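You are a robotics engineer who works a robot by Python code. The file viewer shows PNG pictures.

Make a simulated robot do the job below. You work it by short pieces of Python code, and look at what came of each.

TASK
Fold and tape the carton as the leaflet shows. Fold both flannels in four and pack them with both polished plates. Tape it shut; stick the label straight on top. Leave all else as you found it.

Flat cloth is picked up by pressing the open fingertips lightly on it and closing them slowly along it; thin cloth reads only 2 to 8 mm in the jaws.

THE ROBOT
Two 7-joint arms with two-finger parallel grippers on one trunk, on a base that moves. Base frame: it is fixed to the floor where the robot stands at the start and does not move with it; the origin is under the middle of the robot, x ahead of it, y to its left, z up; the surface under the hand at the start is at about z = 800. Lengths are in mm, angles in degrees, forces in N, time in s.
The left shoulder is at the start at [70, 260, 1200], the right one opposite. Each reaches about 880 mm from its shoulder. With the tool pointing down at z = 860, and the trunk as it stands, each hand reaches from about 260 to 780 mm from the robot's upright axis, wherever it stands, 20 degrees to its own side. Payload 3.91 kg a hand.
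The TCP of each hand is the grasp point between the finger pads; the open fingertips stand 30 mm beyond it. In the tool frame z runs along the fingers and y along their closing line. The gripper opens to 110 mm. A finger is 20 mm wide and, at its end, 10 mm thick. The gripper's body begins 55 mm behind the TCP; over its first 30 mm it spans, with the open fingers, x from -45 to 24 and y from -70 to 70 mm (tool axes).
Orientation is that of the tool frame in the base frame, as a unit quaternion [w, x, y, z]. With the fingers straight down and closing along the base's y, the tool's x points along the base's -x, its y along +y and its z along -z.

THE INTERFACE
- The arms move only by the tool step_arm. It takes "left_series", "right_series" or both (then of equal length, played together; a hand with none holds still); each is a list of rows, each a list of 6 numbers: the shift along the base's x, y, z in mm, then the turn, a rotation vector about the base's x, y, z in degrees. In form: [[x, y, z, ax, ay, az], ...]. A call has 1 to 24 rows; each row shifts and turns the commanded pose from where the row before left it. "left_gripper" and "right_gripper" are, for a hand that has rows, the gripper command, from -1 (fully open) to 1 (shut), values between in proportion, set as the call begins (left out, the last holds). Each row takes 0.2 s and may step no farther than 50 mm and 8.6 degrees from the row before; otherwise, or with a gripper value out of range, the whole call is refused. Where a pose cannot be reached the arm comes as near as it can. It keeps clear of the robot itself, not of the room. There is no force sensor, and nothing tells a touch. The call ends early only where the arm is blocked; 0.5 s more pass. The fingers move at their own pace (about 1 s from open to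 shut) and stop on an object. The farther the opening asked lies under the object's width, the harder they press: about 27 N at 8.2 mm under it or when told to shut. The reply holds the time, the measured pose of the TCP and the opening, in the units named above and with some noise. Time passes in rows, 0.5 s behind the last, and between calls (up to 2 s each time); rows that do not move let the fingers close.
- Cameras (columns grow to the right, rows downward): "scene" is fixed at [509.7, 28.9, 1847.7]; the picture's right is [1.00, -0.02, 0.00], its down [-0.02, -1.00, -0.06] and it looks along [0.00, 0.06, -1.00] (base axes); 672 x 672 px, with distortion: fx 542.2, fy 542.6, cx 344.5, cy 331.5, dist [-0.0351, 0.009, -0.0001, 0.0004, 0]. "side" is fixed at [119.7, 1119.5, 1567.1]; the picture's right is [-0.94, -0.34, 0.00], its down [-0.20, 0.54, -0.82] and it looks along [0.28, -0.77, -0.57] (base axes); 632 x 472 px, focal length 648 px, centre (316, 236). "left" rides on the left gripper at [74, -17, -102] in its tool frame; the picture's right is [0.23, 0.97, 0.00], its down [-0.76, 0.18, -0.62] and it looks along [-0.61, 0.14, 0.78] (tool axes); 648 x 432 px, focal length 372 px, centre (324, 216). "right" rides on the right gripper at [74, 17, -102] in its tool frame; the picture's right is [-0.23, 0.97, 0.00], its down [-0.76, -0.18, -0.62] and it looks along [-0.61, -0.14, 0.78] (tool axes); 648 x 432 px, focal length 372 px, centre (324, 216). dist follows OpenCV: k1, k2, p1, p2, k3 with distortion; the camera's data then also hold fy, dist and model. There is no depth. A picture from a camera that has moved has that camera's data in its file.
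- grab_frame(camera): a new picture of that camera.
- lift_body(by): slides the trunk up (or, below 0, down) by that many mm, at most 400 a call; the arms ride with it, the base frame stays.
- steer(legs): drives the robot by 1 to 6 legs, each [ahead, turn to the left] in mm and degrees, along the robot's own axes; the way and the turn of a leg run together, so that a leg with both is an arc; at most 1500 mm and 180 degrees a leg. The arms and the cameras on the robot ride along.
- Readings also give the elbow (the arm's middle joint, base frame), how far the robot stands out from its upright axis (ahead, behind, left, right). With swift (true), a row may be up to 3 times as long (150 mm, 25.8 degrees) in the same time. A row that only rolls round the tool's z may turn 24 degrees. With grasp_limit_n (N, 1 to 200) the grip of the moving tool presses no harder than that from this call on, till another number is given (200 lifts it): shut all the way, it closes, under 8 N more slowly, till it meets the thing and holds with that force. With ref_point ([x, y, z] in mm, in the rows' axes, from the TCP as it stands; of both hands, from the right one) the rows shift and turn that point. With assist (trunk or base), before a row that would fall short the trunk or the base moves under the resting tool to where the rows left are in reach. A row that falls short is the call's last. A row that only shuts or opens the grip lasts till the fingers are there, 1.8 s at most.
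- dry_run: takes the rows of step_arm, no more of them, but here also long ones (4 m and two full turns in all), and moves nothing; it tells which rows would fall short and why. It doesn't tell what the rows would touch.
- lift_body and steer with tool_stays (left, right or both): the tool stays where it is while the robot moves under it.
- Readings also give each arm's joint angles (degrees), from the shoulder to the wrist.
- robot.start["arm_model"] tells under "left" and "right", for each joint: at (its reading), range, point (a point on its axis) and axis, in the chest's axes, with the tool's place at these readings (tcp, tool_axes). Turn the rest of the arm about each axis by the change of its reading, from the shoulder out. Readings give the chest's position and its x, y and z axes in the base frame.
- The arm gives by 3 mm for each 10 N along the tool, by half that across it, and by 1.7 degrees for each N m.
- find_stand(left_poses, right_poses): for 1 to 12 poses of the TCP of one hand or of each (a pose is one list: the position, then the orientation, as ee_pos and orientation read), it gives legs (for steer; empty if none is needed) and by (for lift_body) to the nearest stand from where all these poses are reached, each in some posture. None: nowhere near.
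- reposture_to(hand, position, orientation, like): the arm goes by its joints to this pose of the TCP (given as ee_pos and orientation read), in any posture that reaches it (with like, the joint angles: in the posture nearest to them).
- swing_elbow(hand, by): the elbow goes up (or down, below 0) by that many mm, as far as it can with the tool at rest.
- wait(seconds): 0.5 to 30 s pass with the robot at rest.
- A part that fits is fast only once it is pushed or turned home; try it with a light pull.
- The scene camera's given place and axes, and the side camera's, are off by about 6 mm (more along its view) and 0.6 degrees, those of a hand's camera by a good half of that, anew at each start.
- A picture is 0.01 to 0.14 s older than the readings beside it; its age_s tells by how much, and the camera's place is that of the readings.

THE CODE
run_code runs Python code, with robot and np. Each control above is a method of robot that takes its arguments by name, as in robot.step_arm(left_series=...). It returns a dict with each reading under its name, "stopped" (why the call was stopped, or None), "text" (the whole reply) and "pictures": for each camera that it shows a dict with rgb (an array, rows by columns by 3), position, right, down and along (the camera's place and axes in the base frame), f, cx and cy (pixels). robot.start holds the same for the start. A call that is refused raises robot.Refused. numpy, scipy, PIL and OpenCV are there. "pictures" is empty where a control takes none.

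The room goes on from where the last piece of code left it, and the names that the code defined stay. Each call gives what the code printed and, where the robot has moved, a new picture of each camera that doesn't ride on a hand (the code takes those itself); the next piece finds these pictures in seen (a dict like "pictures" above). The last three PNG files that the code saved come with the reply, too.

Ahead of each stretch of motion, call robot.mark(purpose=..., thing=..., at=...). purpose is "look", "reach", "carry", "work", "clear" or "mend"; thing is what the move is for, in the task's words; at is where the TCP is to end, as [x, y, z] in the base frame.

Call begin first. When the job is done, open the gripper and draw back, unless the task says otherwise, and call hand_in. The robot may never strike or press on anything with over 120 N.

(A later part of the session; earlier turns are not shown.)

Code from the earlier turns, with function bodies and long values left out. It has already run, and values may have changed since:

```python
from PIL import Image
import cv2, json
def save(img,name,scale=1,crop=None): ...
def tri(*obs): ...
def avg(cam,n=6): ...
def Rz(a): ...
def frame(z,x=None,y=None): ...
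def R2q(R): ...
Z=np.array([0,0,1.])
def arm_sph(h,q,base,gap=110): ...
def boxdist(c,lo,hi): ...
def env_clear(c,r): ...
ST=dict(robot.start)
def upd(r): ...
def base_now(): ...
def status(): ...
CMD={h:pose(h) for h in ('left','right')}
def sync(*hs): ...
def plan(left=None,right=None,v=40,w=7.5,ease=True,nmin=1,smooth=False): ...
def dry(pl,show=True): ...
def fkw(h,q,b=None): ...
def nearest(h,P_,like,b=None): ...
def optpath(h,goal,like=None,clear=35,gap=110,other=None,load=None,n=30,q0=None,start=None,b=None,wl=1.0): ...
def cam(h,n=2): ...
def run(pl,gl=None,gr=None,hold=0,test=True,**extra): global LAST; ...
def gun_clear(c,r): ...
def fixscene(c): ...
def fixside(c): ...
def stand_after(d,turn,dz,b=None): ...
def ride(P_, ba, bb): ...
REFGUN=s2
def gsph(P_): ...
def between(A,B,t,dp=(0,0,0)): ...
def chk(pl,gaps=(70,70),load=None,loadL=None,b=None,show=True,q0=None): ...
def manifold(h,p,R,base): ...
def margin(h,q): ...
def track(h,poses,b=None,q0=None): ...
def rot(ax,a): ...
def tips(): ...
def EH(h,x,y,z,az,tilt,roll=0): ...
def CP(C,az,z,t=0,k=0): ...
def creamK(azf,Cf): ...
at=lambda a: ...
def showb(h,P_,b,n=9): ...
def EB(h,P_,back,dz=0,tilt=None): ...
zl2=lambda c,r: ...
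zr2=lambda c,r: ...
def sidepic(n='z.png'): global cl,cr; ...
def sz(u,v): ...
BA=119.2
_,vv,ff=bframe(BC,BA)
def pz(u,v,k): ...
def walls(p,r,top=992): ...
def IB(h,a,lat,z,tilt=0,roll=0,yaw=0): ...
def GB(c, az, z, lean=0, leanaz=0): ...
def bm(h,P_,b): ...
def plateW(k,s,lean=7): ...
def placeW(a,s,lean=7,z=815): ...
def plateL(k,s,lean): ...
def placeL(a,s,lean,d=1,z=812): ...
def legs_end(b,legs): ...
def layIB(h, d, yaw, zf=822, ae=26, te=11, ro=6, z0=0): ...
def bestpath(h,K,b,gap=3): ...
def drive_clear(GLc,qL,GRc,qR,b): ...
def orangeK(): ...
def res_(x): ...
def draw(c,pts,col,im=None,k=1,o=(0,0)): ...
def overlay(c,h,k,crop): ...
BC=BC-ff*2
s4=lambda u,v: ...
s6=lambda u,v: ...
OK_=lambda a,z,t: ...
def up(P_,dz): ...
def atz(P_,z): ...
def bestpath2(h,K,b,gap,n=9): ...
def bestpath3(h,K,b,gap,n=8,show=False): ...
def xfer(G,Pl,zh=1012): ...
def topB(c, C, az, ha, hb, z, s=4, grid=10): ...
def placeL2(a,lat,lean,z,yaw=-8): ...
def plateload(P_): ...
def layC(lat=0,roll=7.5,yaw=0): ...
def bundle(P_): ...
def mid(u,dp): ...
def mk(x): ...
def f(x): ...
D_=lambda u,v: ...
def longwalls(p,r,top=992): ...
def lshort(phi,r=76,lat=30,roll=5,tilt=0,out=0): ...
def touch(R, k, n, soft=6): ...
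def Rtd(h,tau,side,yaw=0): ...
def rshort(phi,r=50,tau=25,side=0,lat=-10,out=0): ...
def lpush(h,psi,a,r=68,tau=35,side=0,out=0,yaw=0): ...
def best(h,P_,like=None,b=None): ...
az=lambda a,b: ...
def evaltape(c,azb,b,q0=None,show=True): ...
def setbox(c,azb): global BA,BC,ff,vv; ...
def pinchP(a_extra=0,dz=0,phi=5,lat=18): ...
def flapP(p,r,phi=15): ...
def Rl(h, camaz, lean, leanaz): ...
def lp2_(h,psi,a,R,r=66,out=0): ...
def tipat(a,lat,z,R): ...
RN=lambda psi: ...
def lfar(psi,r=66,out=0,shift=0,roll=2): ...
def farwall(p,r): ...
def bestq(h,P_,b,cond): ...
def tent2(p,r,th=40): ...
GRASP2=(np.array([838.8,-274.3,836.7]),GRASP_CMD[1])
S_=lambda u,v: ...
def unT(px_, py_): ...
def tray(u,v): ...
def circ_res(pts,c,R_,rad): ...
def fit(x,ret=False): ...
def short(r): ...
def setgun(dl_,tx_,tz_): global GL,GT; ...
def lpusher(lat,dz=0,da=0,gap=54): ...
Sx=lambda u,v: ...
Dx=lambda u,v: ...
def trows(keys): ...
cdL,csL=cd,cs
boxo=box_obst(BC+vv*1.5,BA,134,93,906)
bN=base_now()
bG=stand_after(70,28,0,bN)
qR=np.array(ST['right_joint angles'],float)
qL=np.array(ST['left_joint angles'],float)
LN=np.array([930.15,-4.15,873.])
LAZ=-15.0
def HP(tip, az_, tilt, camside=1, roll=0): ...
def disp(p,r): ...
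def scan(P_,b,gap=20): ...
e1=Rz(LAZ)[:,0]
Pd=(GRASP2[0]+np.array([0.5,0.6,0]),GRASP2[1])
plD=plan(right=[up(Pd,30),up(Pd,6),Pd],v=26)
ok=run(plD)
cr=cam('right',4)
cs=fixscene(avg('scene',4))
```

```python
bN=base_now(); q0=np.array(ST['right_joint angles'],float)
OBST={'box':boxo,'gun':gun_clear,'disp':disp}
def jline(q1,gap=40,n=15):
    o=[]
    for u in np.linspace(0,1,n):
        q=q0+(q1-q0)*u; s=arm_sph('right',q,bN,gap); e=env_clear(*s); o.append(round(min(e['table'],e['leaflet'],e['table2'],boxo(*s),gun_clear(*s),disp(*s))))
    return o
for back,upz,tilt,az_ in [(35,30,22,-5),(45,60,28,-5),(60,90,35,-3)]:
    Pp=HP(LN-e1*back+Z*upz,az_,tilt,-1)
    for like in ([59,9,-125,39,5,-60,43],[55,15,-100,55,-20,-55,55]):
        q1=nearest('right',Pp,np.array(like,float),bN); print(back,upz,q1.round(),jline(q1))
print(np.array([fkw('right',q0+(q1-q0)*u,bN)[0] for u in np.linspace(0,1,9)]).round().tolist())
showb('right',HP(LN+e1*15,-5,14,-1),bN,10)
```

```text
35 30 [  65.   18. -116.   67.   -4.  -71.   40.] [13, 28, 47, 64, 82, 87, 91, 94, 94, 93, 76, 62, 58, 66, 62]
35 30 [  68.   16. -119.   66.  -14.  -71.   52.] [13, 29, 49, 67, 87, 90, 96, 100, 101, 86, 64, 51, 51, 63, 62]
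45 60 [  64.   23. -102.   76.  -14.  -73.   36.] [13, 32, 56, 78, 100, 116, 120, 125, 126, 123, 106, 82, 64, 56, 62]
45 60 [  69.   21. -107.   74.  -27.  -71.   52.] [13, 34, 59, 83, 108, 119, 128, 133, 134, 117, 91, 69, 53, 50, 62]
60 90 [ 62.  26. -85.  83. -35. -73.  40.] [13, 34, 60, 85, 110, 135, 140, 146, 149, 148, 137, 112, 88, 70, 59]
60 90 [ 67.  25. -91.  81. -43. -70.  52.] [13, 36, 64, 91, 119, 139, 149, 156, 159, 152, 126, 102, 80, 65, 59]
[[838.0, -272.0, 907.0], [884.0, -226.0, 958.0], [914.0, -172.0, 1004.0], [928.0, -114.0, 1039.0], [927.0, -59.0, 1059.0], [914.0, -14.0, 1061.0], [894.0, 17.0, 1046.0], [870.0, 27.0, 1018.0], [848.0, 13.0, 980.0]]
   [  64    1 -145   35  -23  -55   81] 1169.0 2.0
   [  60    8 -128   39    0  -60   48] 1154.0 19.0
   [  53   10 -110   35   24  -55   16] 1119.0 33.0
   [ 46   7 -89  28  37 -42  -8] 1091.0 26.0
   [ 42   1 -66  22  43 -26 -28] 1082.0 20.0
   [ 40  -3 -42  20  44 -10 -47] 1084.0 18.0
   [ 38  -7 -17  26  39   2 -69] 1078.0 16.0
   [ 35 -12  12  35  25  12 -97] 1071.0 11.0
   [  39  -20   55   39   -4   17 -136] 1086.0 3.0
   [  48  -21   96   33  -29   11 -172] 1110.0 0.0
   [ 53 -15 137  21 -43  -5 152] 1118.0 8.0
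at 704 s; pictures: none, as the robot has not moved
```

```python
Pp=HP(LN-e1*35+Z*28,-6,21,-1); q1=nearest('right',Pp,np.array([60,18,-105,64,10,-68,25.]),bN); print(q1.round(),jline(q1,46))
if min(jline(q1,46)[1:])>20:
    robot.mark(purpose='reach',thing='label',at=HP(LN+e1*15,-6,14,-1)[0].tolist())
    try:
        r=upd(robot.reposture_to(hand='right',position=Pp[0].tolist(),orientation=list(map(float,R2q(Pp[1]))),like=q1.tolist())); CMD['right']=Pp
    except robot.Refused as e: print('refused',e)
status()
cr=cam('right',5); save(cr,'r.png',2); cs=fixscene(avg('scene',6)); cd=fixside(avg('side',6))
```

```text
[  61.   19. -111.   65.   10.  -72.   24.] [13, 25, 40, 54, 67, 76, 74, 76, 76, 75, 75, 73, 67, 72, 57]
left [ 636.   243.9 1151.9] z [0.03, -0.27, -0.96] x [-0.84, 0.51, -0.17] gap 0.0 q [102, 14, -101, 82, -70, 22, 110]
right [868.6   8.1 911.4] z [0.93, -0.1, -0.36] x [-0.11, -0.99, -0.0] gap 46.0 q [60, 19, -111, 64, 11, -72, 23]
base [122.8, -6.9, 20.2, 1357.0] t 708.1
at 708 s; pictures: scene, side, r.png
```

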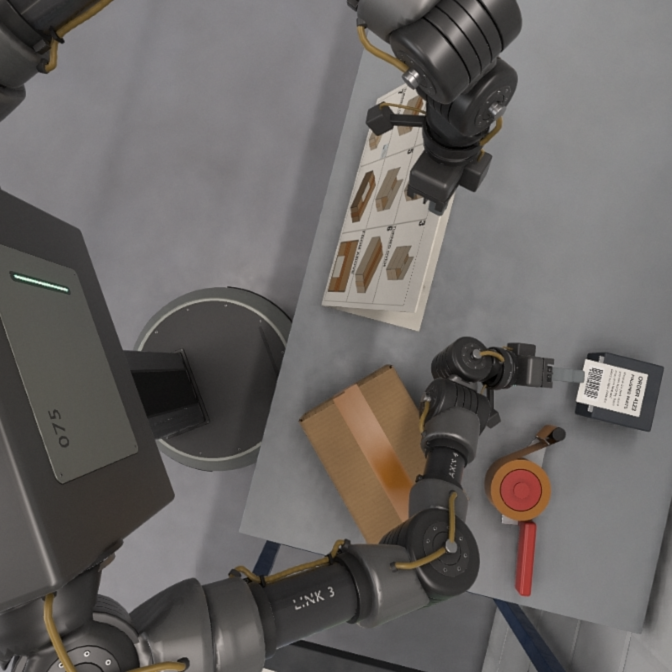

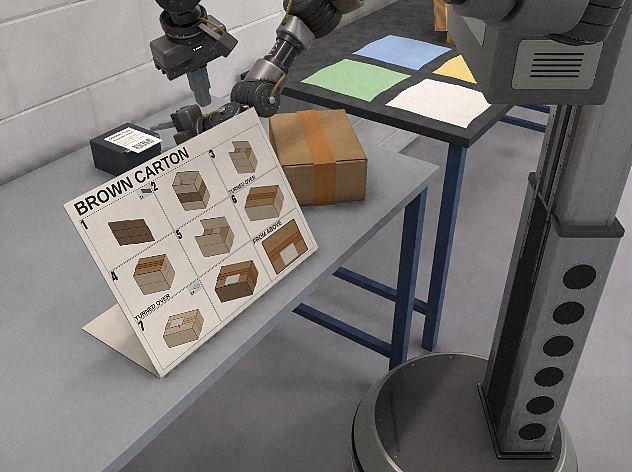

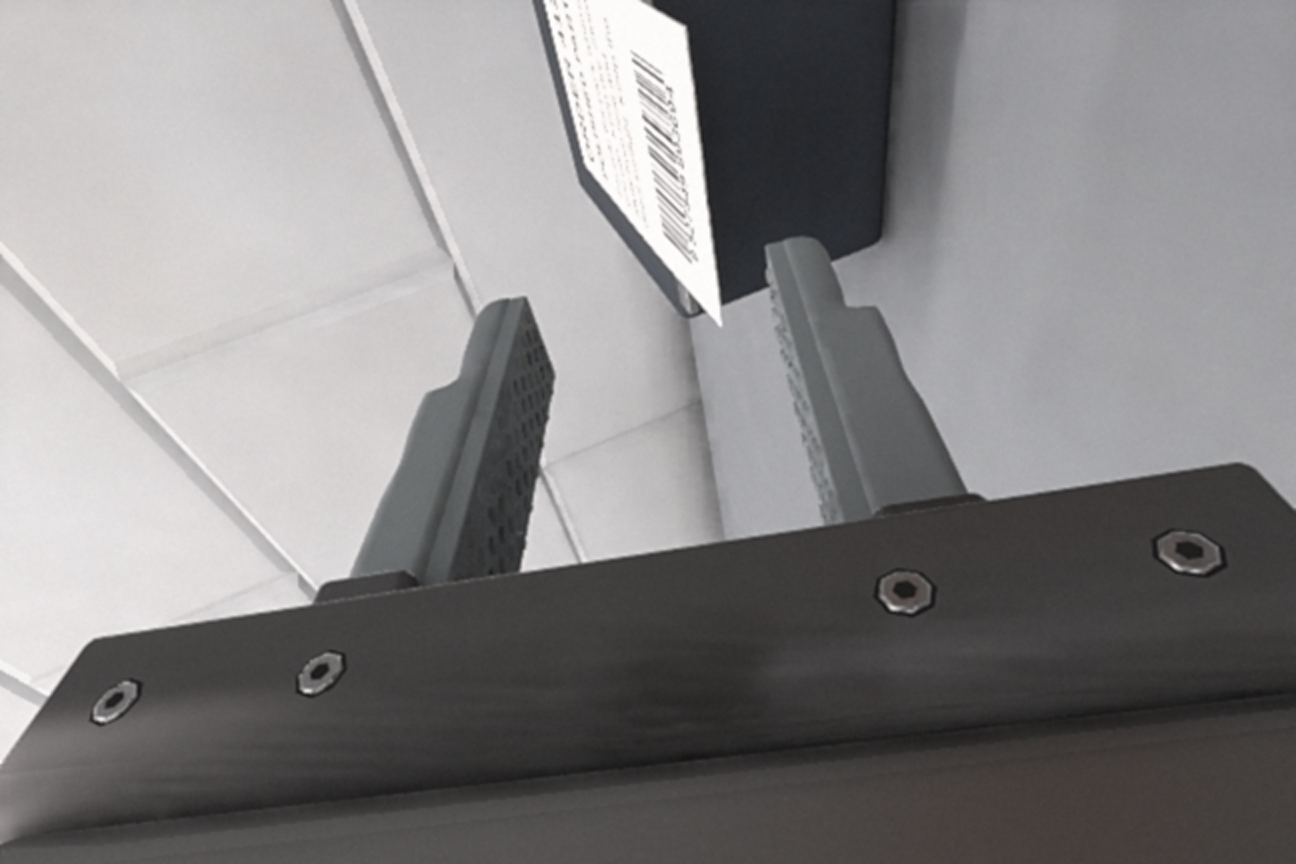

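```python
Rx_=lambda u,v:(cr,(u+.5)/2-.5,(v+.5)/2-.5)
SL=lambda u,v:(csL,565+(u+.5)/9-.5,340+(v+.5)/9-.5); DL=lambda u,v:(cdL,82+(u+.5)/12-.5,115+(v+.5)/12-.5)
C={}
for nm,a_,b_,c_ in [('near-left',Rx_(721,326),SL(182,170),DL(678,455)),('near-right',Rx_(686,26),SL(98,550),DL(972,303)),('far-left',Rx_(587,168),SL(750,310),DL(258,292))]:
    p,e=tri(a_,b_); p2,e2=tri(a_,b_,c_); p3,e3=tri(b_,c_); C[nm]=p; print(nm,p.round(1),e,p2.round(1),e2,p3.round(1))
print(tri(SL(672,695),DL(563,143)))
print('rod end',tri(Rx_(690,305),SL(328,150)), 'disp corner',tri(Rx_(693,318),SL(365,112)),'bottom',tri(Rx_(882,238),SL(205,122)))
print(np.linalg.norm(C['near-left']-C['near-right']),np.linalg.norm(C['near-left']-C['far-left']))
print(cr['position'])
```

```text
near-left [939.1  33.6 873.2] [0.4, 0.4] [938.4  33.3 873.7] [0.4, 0.7, 0.5] [938.   33.8 874.3]
near-right [919.4 -40.8 872.6] [0.5, 0.5] [919.  -40.9 873.1] [0.5, 0.7, 0.3] [918.6 -40.3 873.9]
far-left [1051.     4.5  873.4] [0.6, 0.6] [1050.4    4.3  874. ] [1.0, 0.5, 0.5] [1050.5    3.9  874.4]
(array([1030.4,  -71.1,  875.5]), [0.3, 0.3])
rod end (array([969. ,  37.2, 871.6]), [0.1, 0.1]) disp corner (array([977.5,  45.1, 869.3]), [0.5, 0.5]) bottom (array([977.5,  44.2, 797.5]), [0.2, 0.2])
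77.01860409599095 115.57824281780948
[761.1 -55.1 933.3]
at 708 s; pictures: none, as the robot has not moved
```

```python
LN=np.array([929.2,-3.6,873.1]); LAZ=-14.6; e1=Rz(LAZ)[:,0]
for az_ in (-12,-9,-6):
    for tilt in (4,7,10):
        Pk=HP(LN+e1*16-Z*8*np.sin(np.radians(tilt)),az_,tilt,-1)
        K=[HP(LN-e1*14+Z*4,az_,tilt+3,-1),Pk]
        pl=plan(right=K,v=22,w=5,smooth=True); Q,E=track('right',pl['right'],bN); s=arm_sph('right',Q[-1],bN,24); s2=(s[0][10:],s[1][10:])
        print(az_,tilt,round(E.max()),round(margin('right',Q[-1])),Q[-1].round(),'box',round(boxo(*s2)),'gun',round(gun_clear(*s2)),{k:round(v) for k,v in env_clear(*s2).items()},short(dry(pl,False))[:40])
```

```text
-12 4 14 1 [  49.   -7. -130.    3.   -0.  -55.   51.] box 19 gun 67 {'table': 17, 'table2': 444, 'leaflet': 92} row 5, 6 (row 5: the arm is stretched; s
-12 7 6 13 [  53.   -2. -127.   15.   -0.  -59.   49.] box 31 gun 69 {'table': 17, 'table2': 444, 'leaflet': 100} row 5 (row 5: the arm is stretched; shor
-12 10 0 10 [  51.   -3. -118.   12.    8.  -54.   37.] box 28 gun 69 {'table': 18, 'table2': 442, 'leaflet': 102} OK
-9 4 9 0 [  48.   -6. -133.    2.    0.  -52.   54.] box 13 gun 63 {'table': 11, 'table2': 437, 'leaflet': 98} row 6 (row 6: the arm is stretched; shor
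-9 7 0 8 [  51.   -3. -128.   10.    4.  -54.   47.] box 21 gun 62 {'table': 13, 'table2': 437, 'leaflet': 108} OK
-9 10 0 21 [  52.    3. -119.   23.   14.  -57.   32.] box 20 gun 63 {'table': 18, 'table2': 425, 'leaflet': 125} OK
-6 4 1 8 [  51.   -3. -137.   10.   -0.  -55.   57.] box 15 gun 54 {'table': 8, 'table2': 432, 'leaflet': 113} OK
-6 7 0 18 [  51.    2. -124.   20.   16.  -56.   35.] box 7 gun 54 {'table': 13, 'table2': 420, 'leaflet': 133} OK
-6 10 0 26 [  54.    6. -121.   29.   16.  -58.   31.] box 15 gun 55 {'table': 18, 'table2': 417, 'leaflet': 137} OK
at 708 s; pictures: scene, side
```

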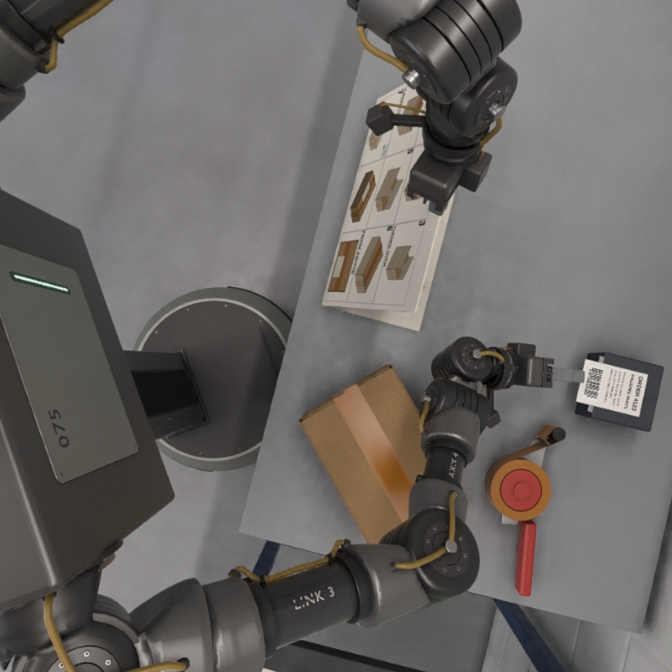

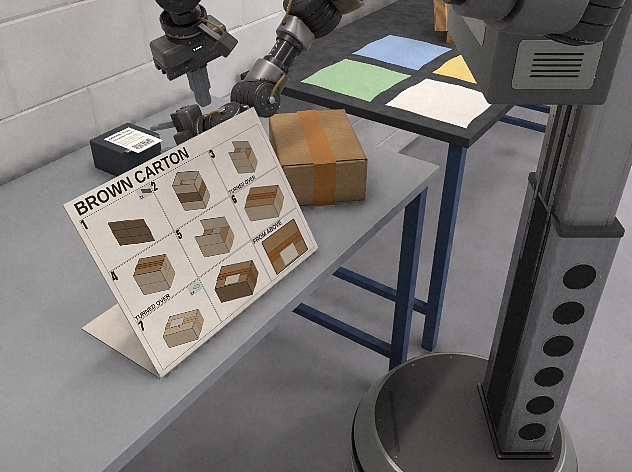

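```python
TL=9; AZP=-9
Pk=HP(LN+e1*17-Z*8*np.sin(np.radians(TL)),AZP,TL,-1)
K=[HP(LN-e1*16+Z*4,AZP+1,TL+4,-1),Pk]
pl=plan(right=K,v=20,w=5,smooth=True)
print([( (p+30*R[:,2]-LN)@Rz(LAZ)).round(1).tolist() for p,R in pl['right']])
ok=run(pl,gr=24); status()
cr=cam('right',4); save(cr,'r.png',2)
cs=fixscene(avg('scene',4)); save(cs,'s.png',6,crop=(520,330,672,450))
```

```text
[[-31.2, -0.0, 20.6], [-22.3, 0.0, 7.8], [-8.6, 0.1, 1.4], [8.4, 0.0, -1.2], [17.0, 0.0, -1.3]]
err {'right': ([-0.3, 0.2, 0.1], 0.1, 23.9)}
right joints allow a turn about the tool's z of: [150.0, -240.0]
left [ 635.8  244.4 1151.9] z [0.03, -0.27, -0.96] x [-0.84, 0.51, -0.17] gap 0.0 q [102, 14, -101, 82, -70, 22, 110]
right [916.1  -3.  876.6] z [0.98, -0.16, -0.16] x [-0.16, -0.99, 0.0] gap 23.9 q [52, 2, -120, 19, 13, -56, 34]
base [122.6, -6.4, 20.2, 1357.0] t 709.4
at 709 s; pictures: scene, side, r.png, s.png
```

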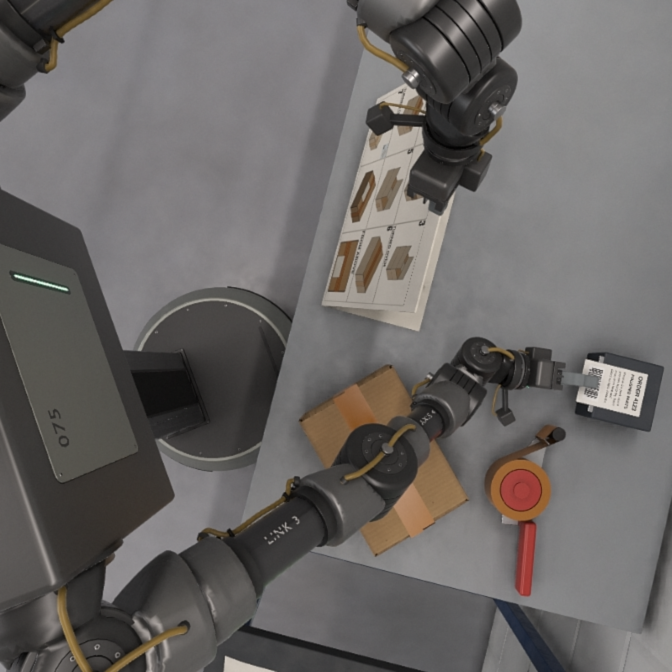

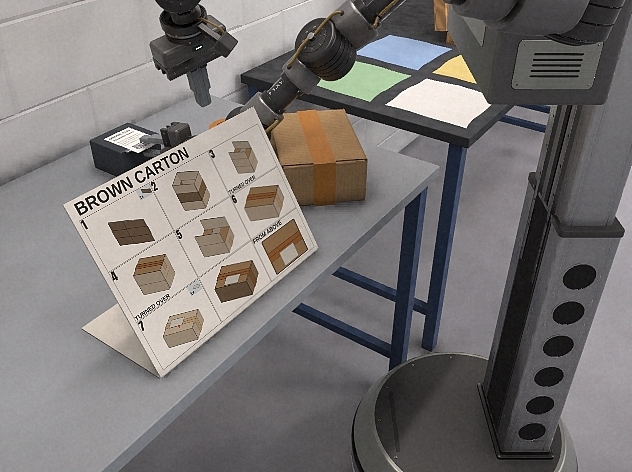

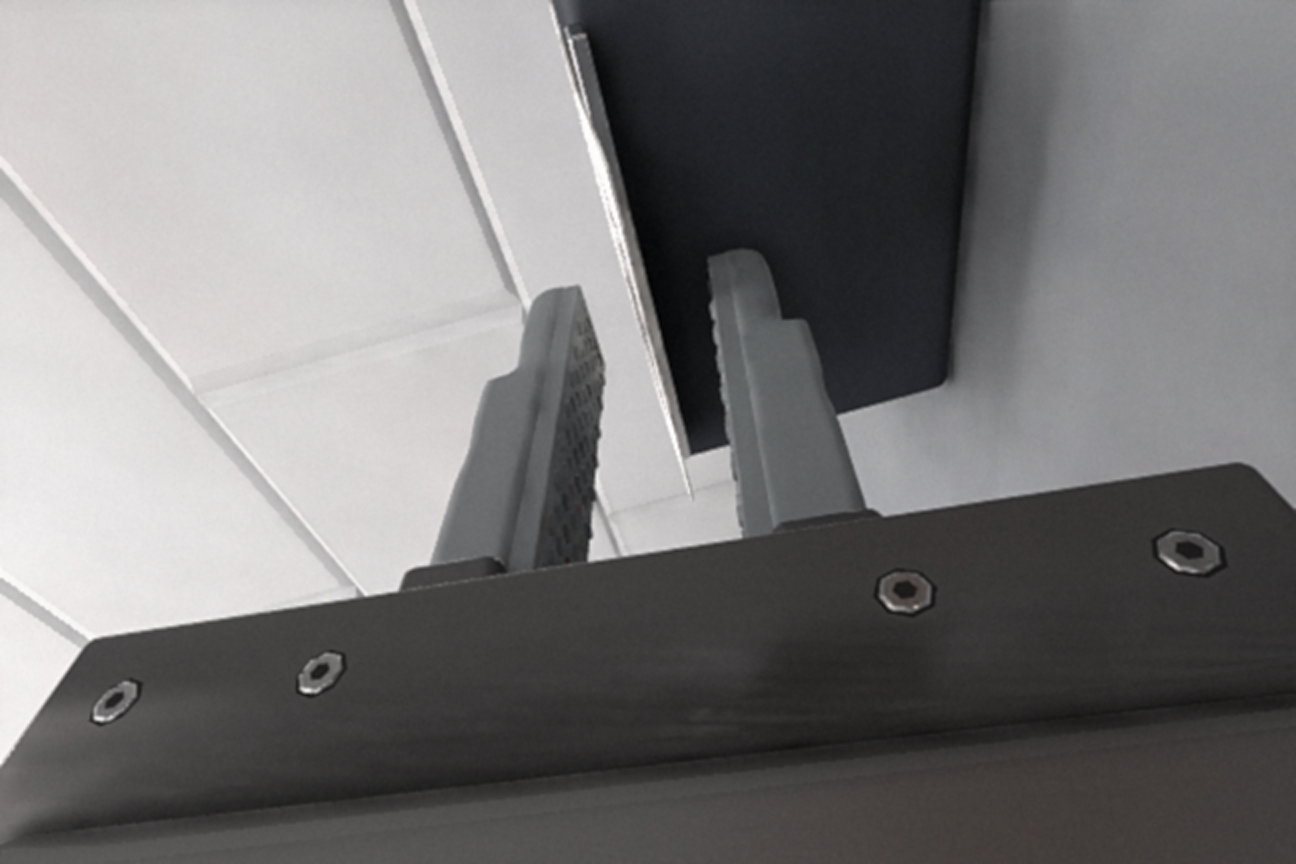

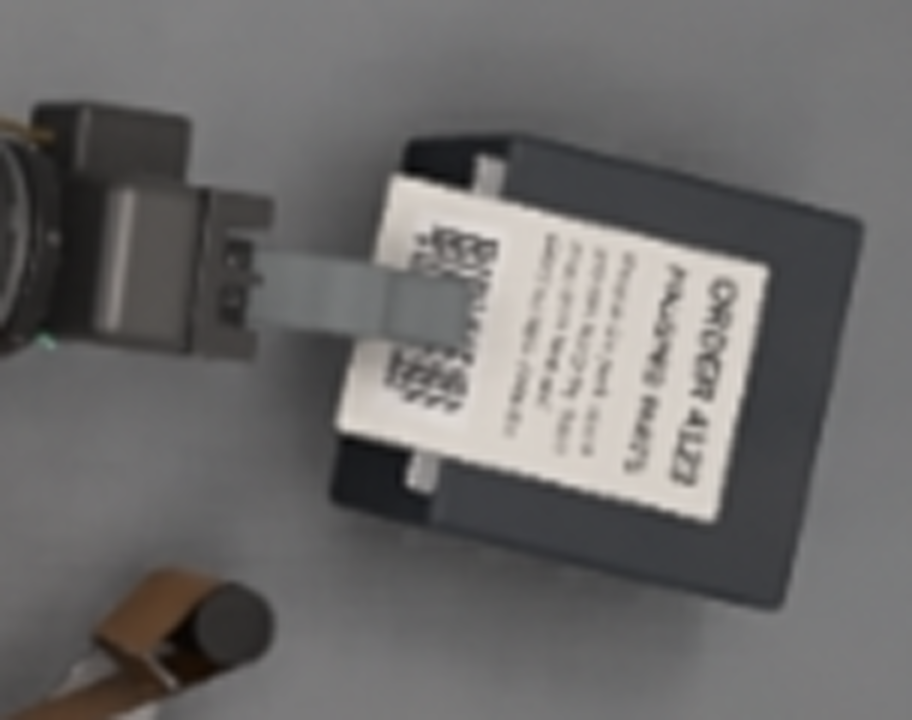

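```python
run({'right':[Pk]},gr=0,test=False,grasp_limit_n=200); status()
cr=cam('right',4); save(cr,'r.png',2)
cd=fixside(avg('side',6)); save(cd,'d.png',9,crop=(82,105,202,185))
```

```text
err {'right': ([0.1, 0.4, 4.8], 0.9, 0.2)}
right joints allow a turn about the tool's z of: [150.0, -240.0]
left [ 634.9  243.9 1152.3] z [0.03, -0.27, -0.96] x [-0.84, 0.51, -0.17] gap 0.0 q [102, 14, -101, 82, -70, 22, 110]
right [916.5  -2.8 881.3] z [0.98, -0.15, -0.14] x [-0.16, -0.99, -0.01] gap 0.2 q [52, 1, -120, 19, 14, -57, 34]
base [121.5, -7.0, 20.2, 1357.1] t 710.3
at 710 s; pictures: scene, side, r.png, d.png
```

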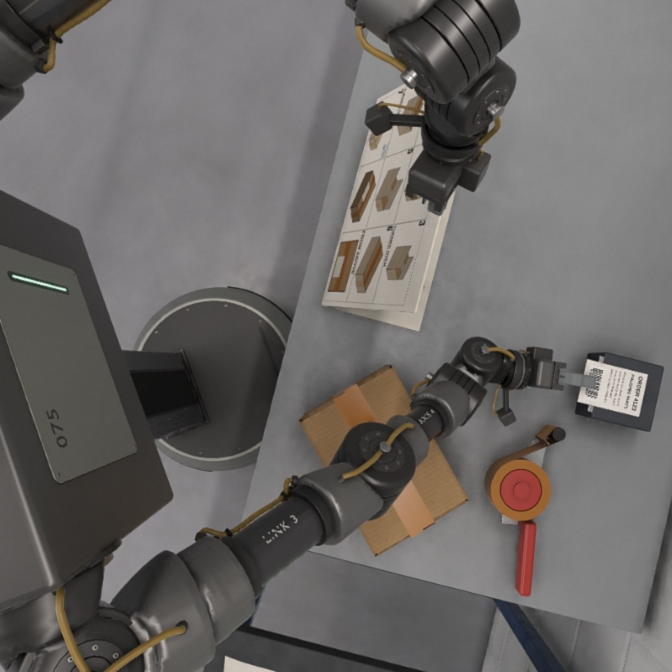

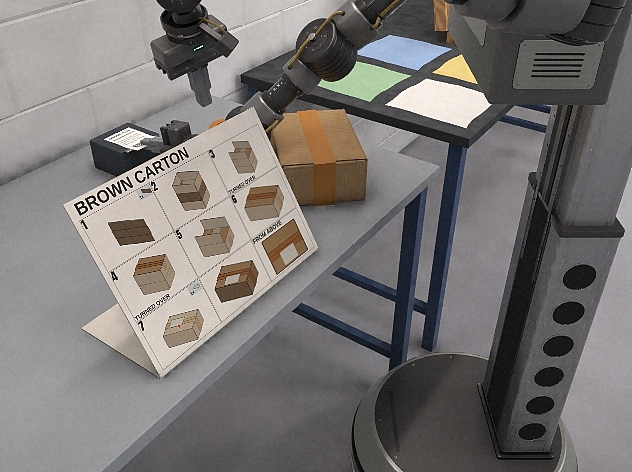

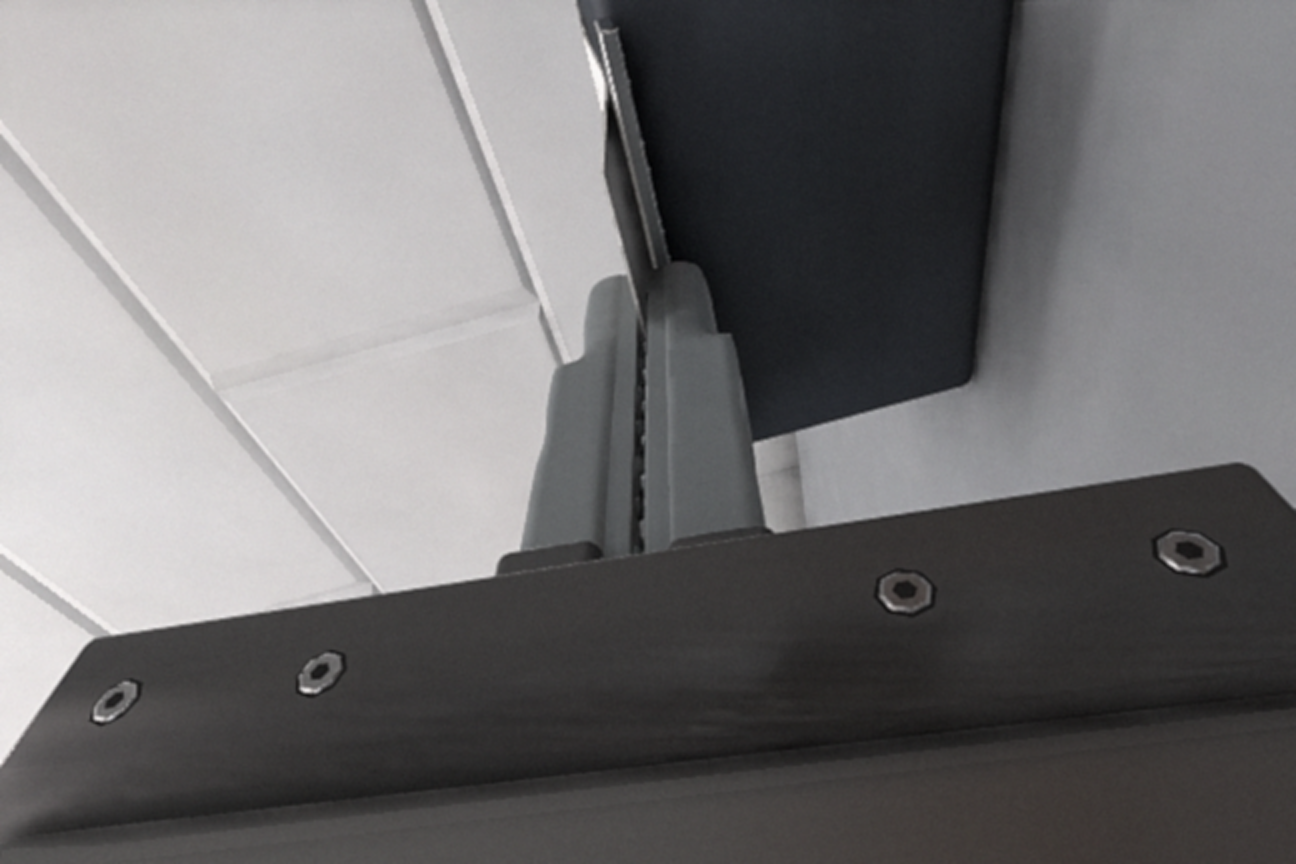

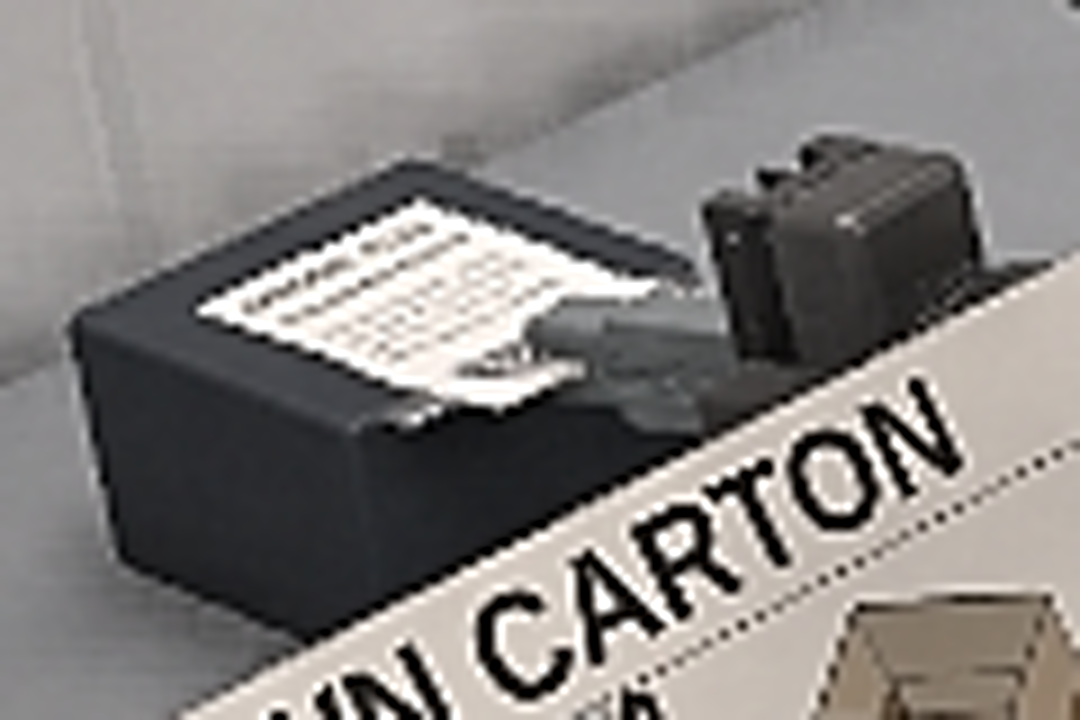

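```python
robot.mark(purpose='carry',thing='label',at=HP(BC-vv*35-ff*45+Z*940,BA+5,21,-1)[0].tolist())
ok=run({'right':[(Pk[0]+Z*dz-e1*b_,Pk[1]) for dz,b_ in ((7,0.5),(15,2),(24,5),(30,8))]}); status()
cr=cam('right',4); save(cr,'r.png',2)
cd=fixside(avg('side',6)); save(cd,'d.png',9,crop=(82,95,202,185))
cs=fixscene(avg('scene',4)); save(cs,'s.png',6,crop=(520,330,672,450))
```

```text
err {'right': ([-0.4, 0.1, 0.3], 0.2, 0.2)}
right joints allow a turn about the tool's z of: [260.0, -260.0]
left [ 635.7  243.7 1152.1] z [0.03, -0.27, -0.96] x [-0.84, 0.51, -0.17] gap 0.0 q [102, 14, -101, 82, -70, 22, 110]
right [908.2  -1.1 906.8] z [0.98, -0.16, -0.16] x [-0.16, -0.99, -0.0] gap 0.2 q [57, 10, -119, 41, 19, -68, 26]
base [122.5, -7.2, 20.2, 1357.0] t 711.5
at 711 s; pictures: scene, side, r.png, d.png, s.png
```

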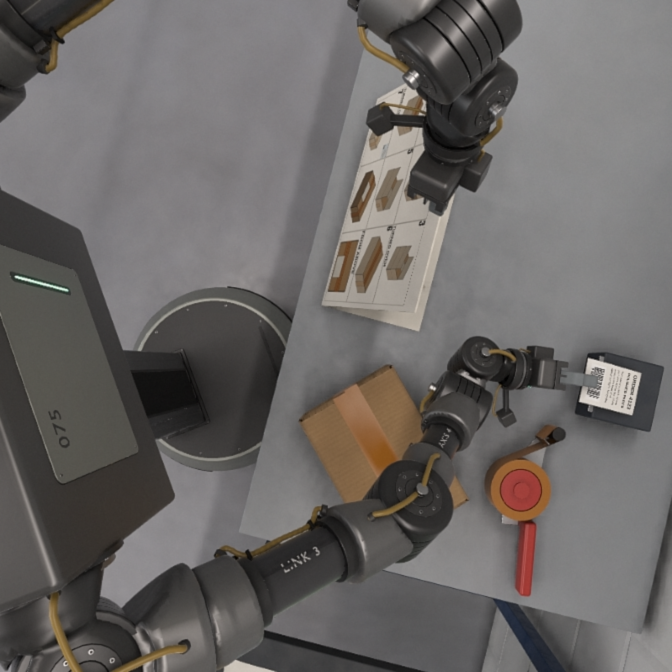

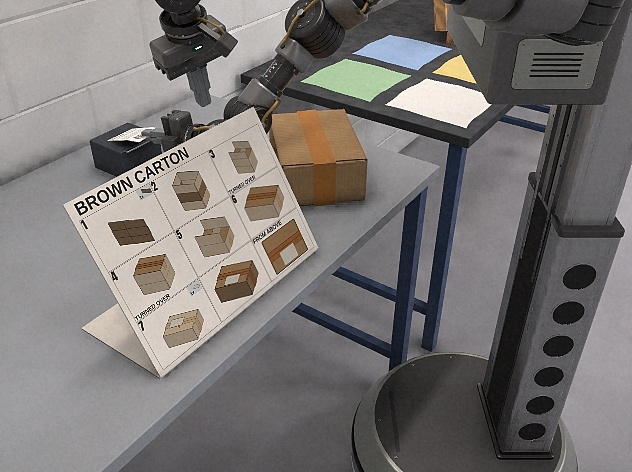

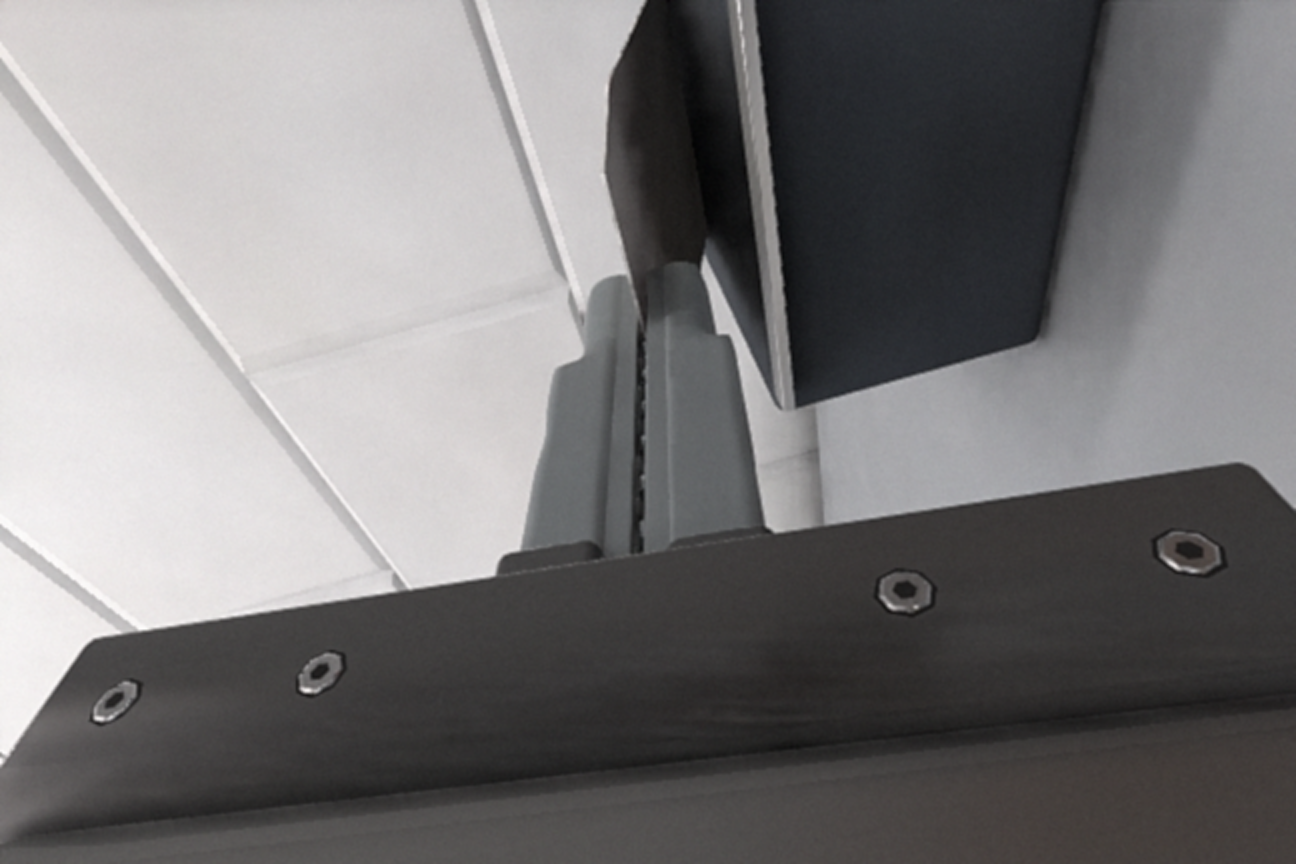

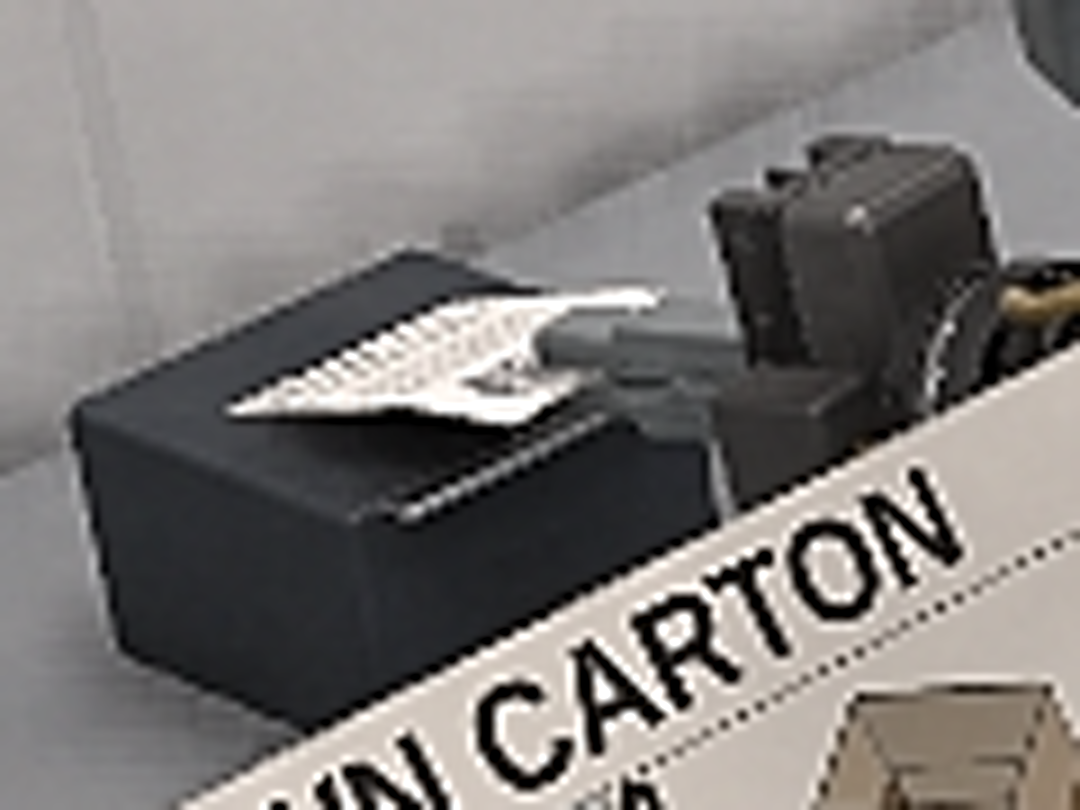

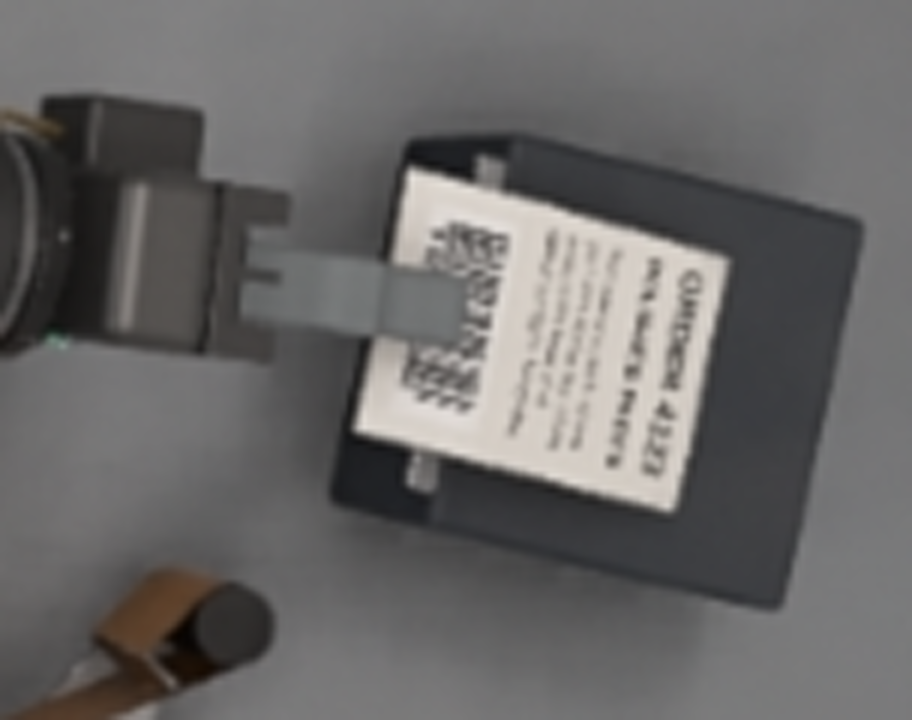

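```python
bN=base_now(); BETA=AZP-LAZ
def LP(a,lat,z,tilt,dyaw=0): return HP(BC+vv*a+ff*lat+Z*z,BA+BETA+dyaw,tilt,-1)
def labload(P_):
    t=P_[0]+P_[1][:,2]*50; x=P_[1][:,0]; f=P_[1][:,2].copy(); f[2]=0; f/=np.linalg.norm(f)
    return np.array([t+x*s+d for s in(-33,33) for d in (0*Z,-Z*75,f*53-Z*53,f*75)]),np.full(8,6.)
Ppre=LP(-40,-45,1015,16)
for P_ in (Ppre,LP(-40,-45,918,30)): showb('right',P_,bN,7); print()
EXTRA=[boxo,gun_clear,disp]
R0=CMD['right']; R1=(R0[0]+Z*75-e1*25,R0[1]); qs=track('right',[between(R0,R1,.5),R1],bN)[0][-1]
sL=arm_sph('left',np.array(ST['left_joint angles']),bN,0)
for like in ([60,62,-105,90,-40,55,-80],[40,65,-70,90,-55,50,-85]):
    KR=[between(R0,R1,.5),R1]+optpath('right',Ppre,like=like,gap=0,n=16,q0=qs,start=R1,clear=70,other=sL,wl=1.3)
    plC=plan(right=KR,v=34,w=7,smooth=True); Q=chk(plC,gaps=(0,0),load=labload); print(short(dry({'right':plC['right'][1::2]+[Ppre,LP(-40,-45,960,24),LP(-40,-45,918,30)]},False)))
    print(margin('right',Q['right']).round()); print([round(np.degrees(np.arcsin(-R[2,2]))) for p,R in plC['right']],[round(np.degrees(np.arcsin(R[2,0]))) for p,R in plC['right']])
print(np.array([p for p,R in plC['right']]).round().astype(int).tolist())
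```

```text
[  88   68 -141   97   -9   64  -60] 1328.0 6.0
   [  77   71 -122   97  -26   64  -68] 1308.0 25.0
   [  68   71 -107   96  -36   63  -73] 1293.0 40.0
   [ 53  71 -85  94 -51  60 -80] 1269.0 33.0
   [ 45  70 -72  93 -59  59 -84] 1252.0 25.0
   [ 37  68 -60  91 -68  56 -88] 1234.0 16.0
   [ 31  65 -47  89 -78  53 -92] 1212.0 6.0

   [  82   61 -143   94   -7   50  -64] 1303.0 4.0
   [  72   65 -124   93  -24   48  -72] 1282.0 23.0
   [  65   66 -112   92  -33   47  -76] 1269.0 35.0
   [ 52  66 -92  91 -46  45 -82] 1245.0 38.0
   [ 43  65 -77  89 -56  42 -87] 1226.0 28.0
   [ 36  64 -65  88 -63  40 -90] 1209.0 21.0
   [ 31  62 -55  86 -70  38 -93] 1194.0 14.0
   [ 25  59 -44  84 -78  33 -96] 1173.0 6.0

n 26 {'Lleaflet': (44, 0), 'Rbox': (41, 0), 'Rdisp': (44, 0), 'loadrtable': (32, 0), 'loadrbox': (-18, 19), 'loadrgun': (37, 8), 'loadrdisp': (-18, 0)} {'right': (9, [87, 68, -138, 97, -12, 64, -61])}
OK
[27. 26. 25. 25. 26. 26. 26. 26. 25. 23. 22. 20. 19. 18. 17. 16. 15. 14. 13. 12. 12. 11. 10.  9.  9.  9.]
[9, 9, 10, 13, 16, 20, 23, 26, 30, 32, 35, 38, 40, 41, 42, 43, 43, 43, 42, 40, 37, 34, 29, 24, 19, 16] [0, 0, 1, 5, 8, 11, 14, 15, 17, 17, 17, 17, 16, 15, 14, 13, 12, 10, 9, 7, 6, 4, 3, 2, 1, 0]
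n 26 {'Lleaflet': (44, 0), 'Rbox': (42, 0), 'Rdisp': (45, 0), 'loadrtable': (33, 0), 'loadrbox': (-21, 19), 'loadrgun': (36, 8), 'loadrdisp': (-17, 0)} {'right': (17, [82, 70, -130, 97, -19, 64, -65])}
OK
[27. 26. 26. 26. 28. 29. 31. 31. 31. 30. 29. 28. 27. 26. 25. 24. 23. 22. 22. 21. 20. 19. 18. 17. 17. 17.]
[9, 9, 10, 13, 17, 21, 24, 28, 31, 34, 37, 40, 42, 44, 45, 46, 47, 46, 45, 43, 40, 36, 31, 25, 19, 16] [0, 0, 1, 6, 10, 13, 16, 18, 19, 19, 20, 19, 19, 18, 16, 15, 13, 12, 10, 8, 6, 5, 3, 2, 1, 0]
[[903, 0, 923], [894, 3, 955], [884, 4, 980], [879, -2, 978], [875, -10, 975], [868, -16, 974], [860, -22, 974], [850, -28, 975], [840, -33, 976], [828, -38, 978], [816, -44, 981], [803, -50, 984], [789, -57, 987], [775, -65, 990], [761, -75, 993], [746, -85, 995], [730, -97, 998], [714, -110, 1000], [697, -125, 1002], [679, -140, 1005], [661, -156, 1008], [641, -171, 1011], [621, -185, 1015], [601, -198, 1018], [580, -209, 1022], [569, -214, 1023]]
at 711 s; pictures: scene, side
```

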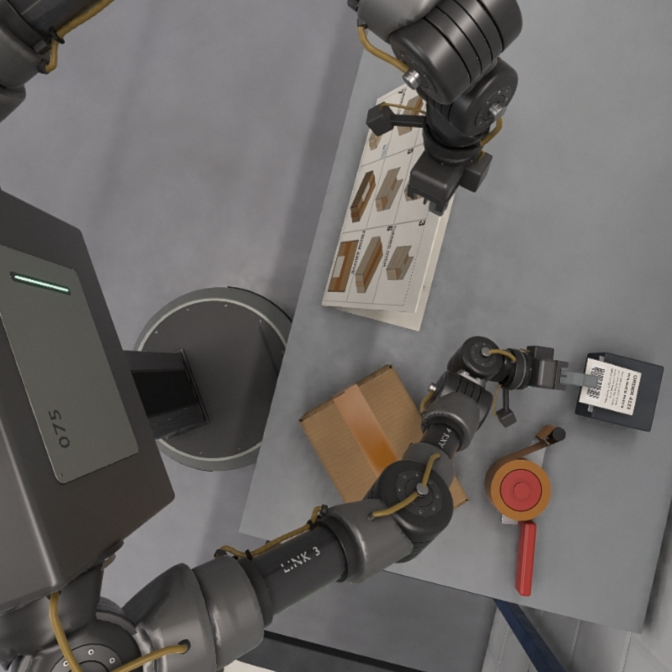

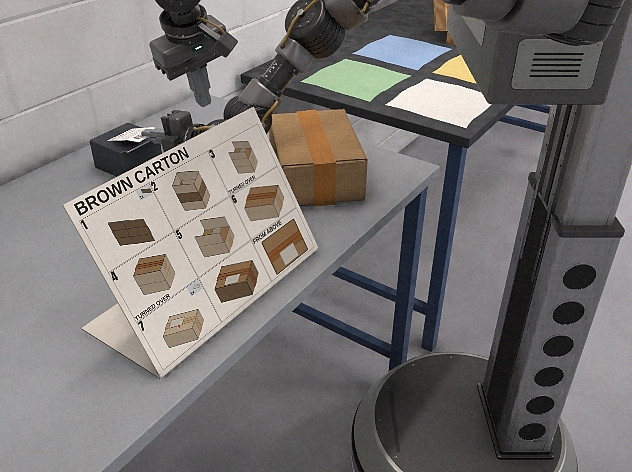

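```python
Ppre=LP(-40,-45,1020,14)
KR=[HP((925,-4,945),-7,9,-1),HP((885,-6,1005),8,12,-1),HP((790,-35,1030),42,15,-1),HP((670,-105,1030),85,16,-1),Ppre]
plC=plan(right=KR,v=36,w=7.2,smooth=True); Q=chk(plC,gaps=(0,0),load=labload); print(short(dry({'right':plC['right'][1::2]+[Ppre,LP(-40,-45,960,24),LP(-40,-45,918,30)]},False)))
print(margin('right',Q['right']).round()); print([round(min(boxo(*labload(P_)),disp(*labload(P_)))) for P_ in plC['right']])
```

```text
n 21 {'Lleaflet': (44, 0), 'Rbox': (43, 0), 'Rdisp': (44, 0), 'loadrtable': (34, 0), 'loadrbox': (28, 20), 'loadrgun': (48, 0), 'loadrdisp': (-16, 0)} {'right': (0, [90, 66, -147, 97, 0, 67, -55])}
OK
[27. 23. 16.  6.  1.  1.  0.  0.  0.  0.  0.  0.  0.  0.  0.  0.  0.  0.  0.  0.  0.]
[-16, 9, 33, 61, 76, 87, 100, 116, 131, 128, 103, 78, 55, 40, 38, 37, 36, 34, 32, 29, 28]
at 711 s; pictures: scene, side
```

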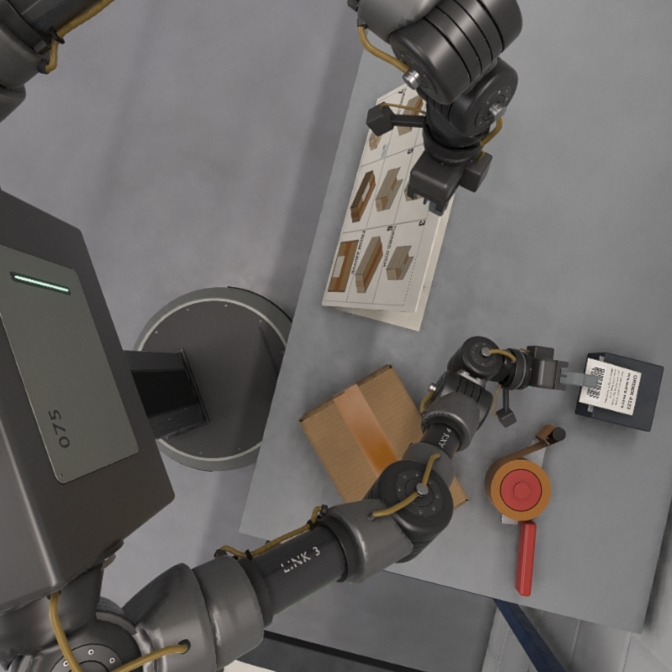

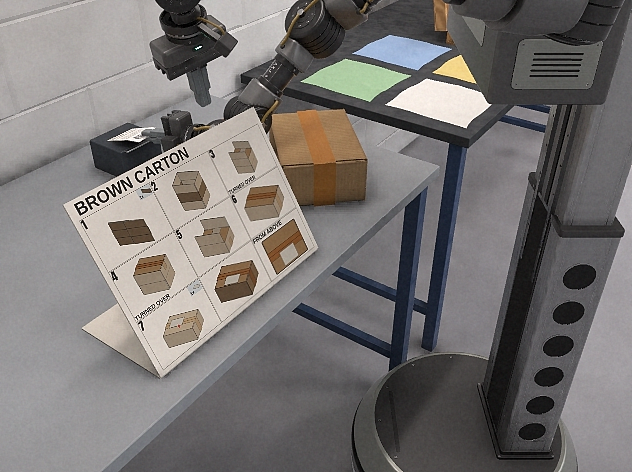

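```python
status()
```

```text
left [ 635.7  243.7 1152.1] z [0.03, -0.27, -0.96] x [-0.84, 0.51, -0.17] gap 0.0 q [102, 14, -101, 82, -70, 22, 110]
right [908.2  -1.1 906.8] z [0.98, -0.16, -0.16] x [-0.16, -0.99, -0.0] gap 0.2 q [57, 10, -119, 41, 19, -68, 26]
base [122.5, -7.2, 20.2, 1357.0] t 711.5
at 711 s; pictures: none, as the robot has not moved
```

```python
cs=fixscene(avg('scene')); sd=fixside(avg('side')); cr=cam('right')
from PIL import Image
Image.fromarray(cs['rgb']).resize((1344,1344),Image.LANCZOS).save('s.png')
Image.fromarray(sd['rgb']).resize((1264,944),Image.LANCZOS).save('d.png')
Image.fromarray(cr['rgb']).resize((1296,864),Image.LANCZOS).save('r.png')
print([ (np.round(p[0]).tolist()) for p in KR])
Qs=chk(plC,gaps=(0,0),load=labload)
print(np.round(Qs['right']).astype(int))
```

```text
[[896.0, -0.0, 950.0], [856.0, -10.0, 1011.0], [768.0, -54.0, 1038.0], [667.0, -134.0, 1038.0], [570.0, -214.0, 1027.0]]
n 21 {'Lleaflet': (44, 0), 'Rbox': (43, 0), 'Rdisp': (44, 0), 'loadrtable': (34, 0), 'loadrbox': (28, 20), 'loadrgun': (48, 0), 'loadrdisp': (-16, 0)} {'right': (0, [90, 66, -147, 97, 0, 67, -55])}
[[  60   12 -120   48   21  -71   24]
 [  65   17 -124   62   24  -76   21]
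 [  72   22 -131   76   29  -76   19]
 [  80   24 -141   87   35  -75   18]
 [  81   27 -146   92   49  -69    7]
 [  81   31 -146   96   58  -61   -4]
 [  81   36 -147  101   60  -52  -10]
 [  81   41 -147  105   59  -42  -14]
 [  82   46 -147  108   56  -32  -16]
 [  82   50 -147  109   52  -23  -17]
 [  83   54 -147  109   48  -12  -18]
 [  84   58 -147  108   44   -2  -19]
 [  85   61 -147  107   40    8  -21]
 [  86   64 -147  106   36   17  -23]
 [  87   65 -147  105   32   26  -25]
 [  88   67 -147  103   29   35  -27]
 [  88   68 -147  101   25   44  -31]
 [  89   68 -147  100   20   51  -36]
 [  89   68 -147   98   14   58  -42]
 [  90   67 -147   97    5   64  -50]
 [  90   66 -147   97    0   67  -55]]
at 711 s; pictures: s.png, d.png, r.png
```

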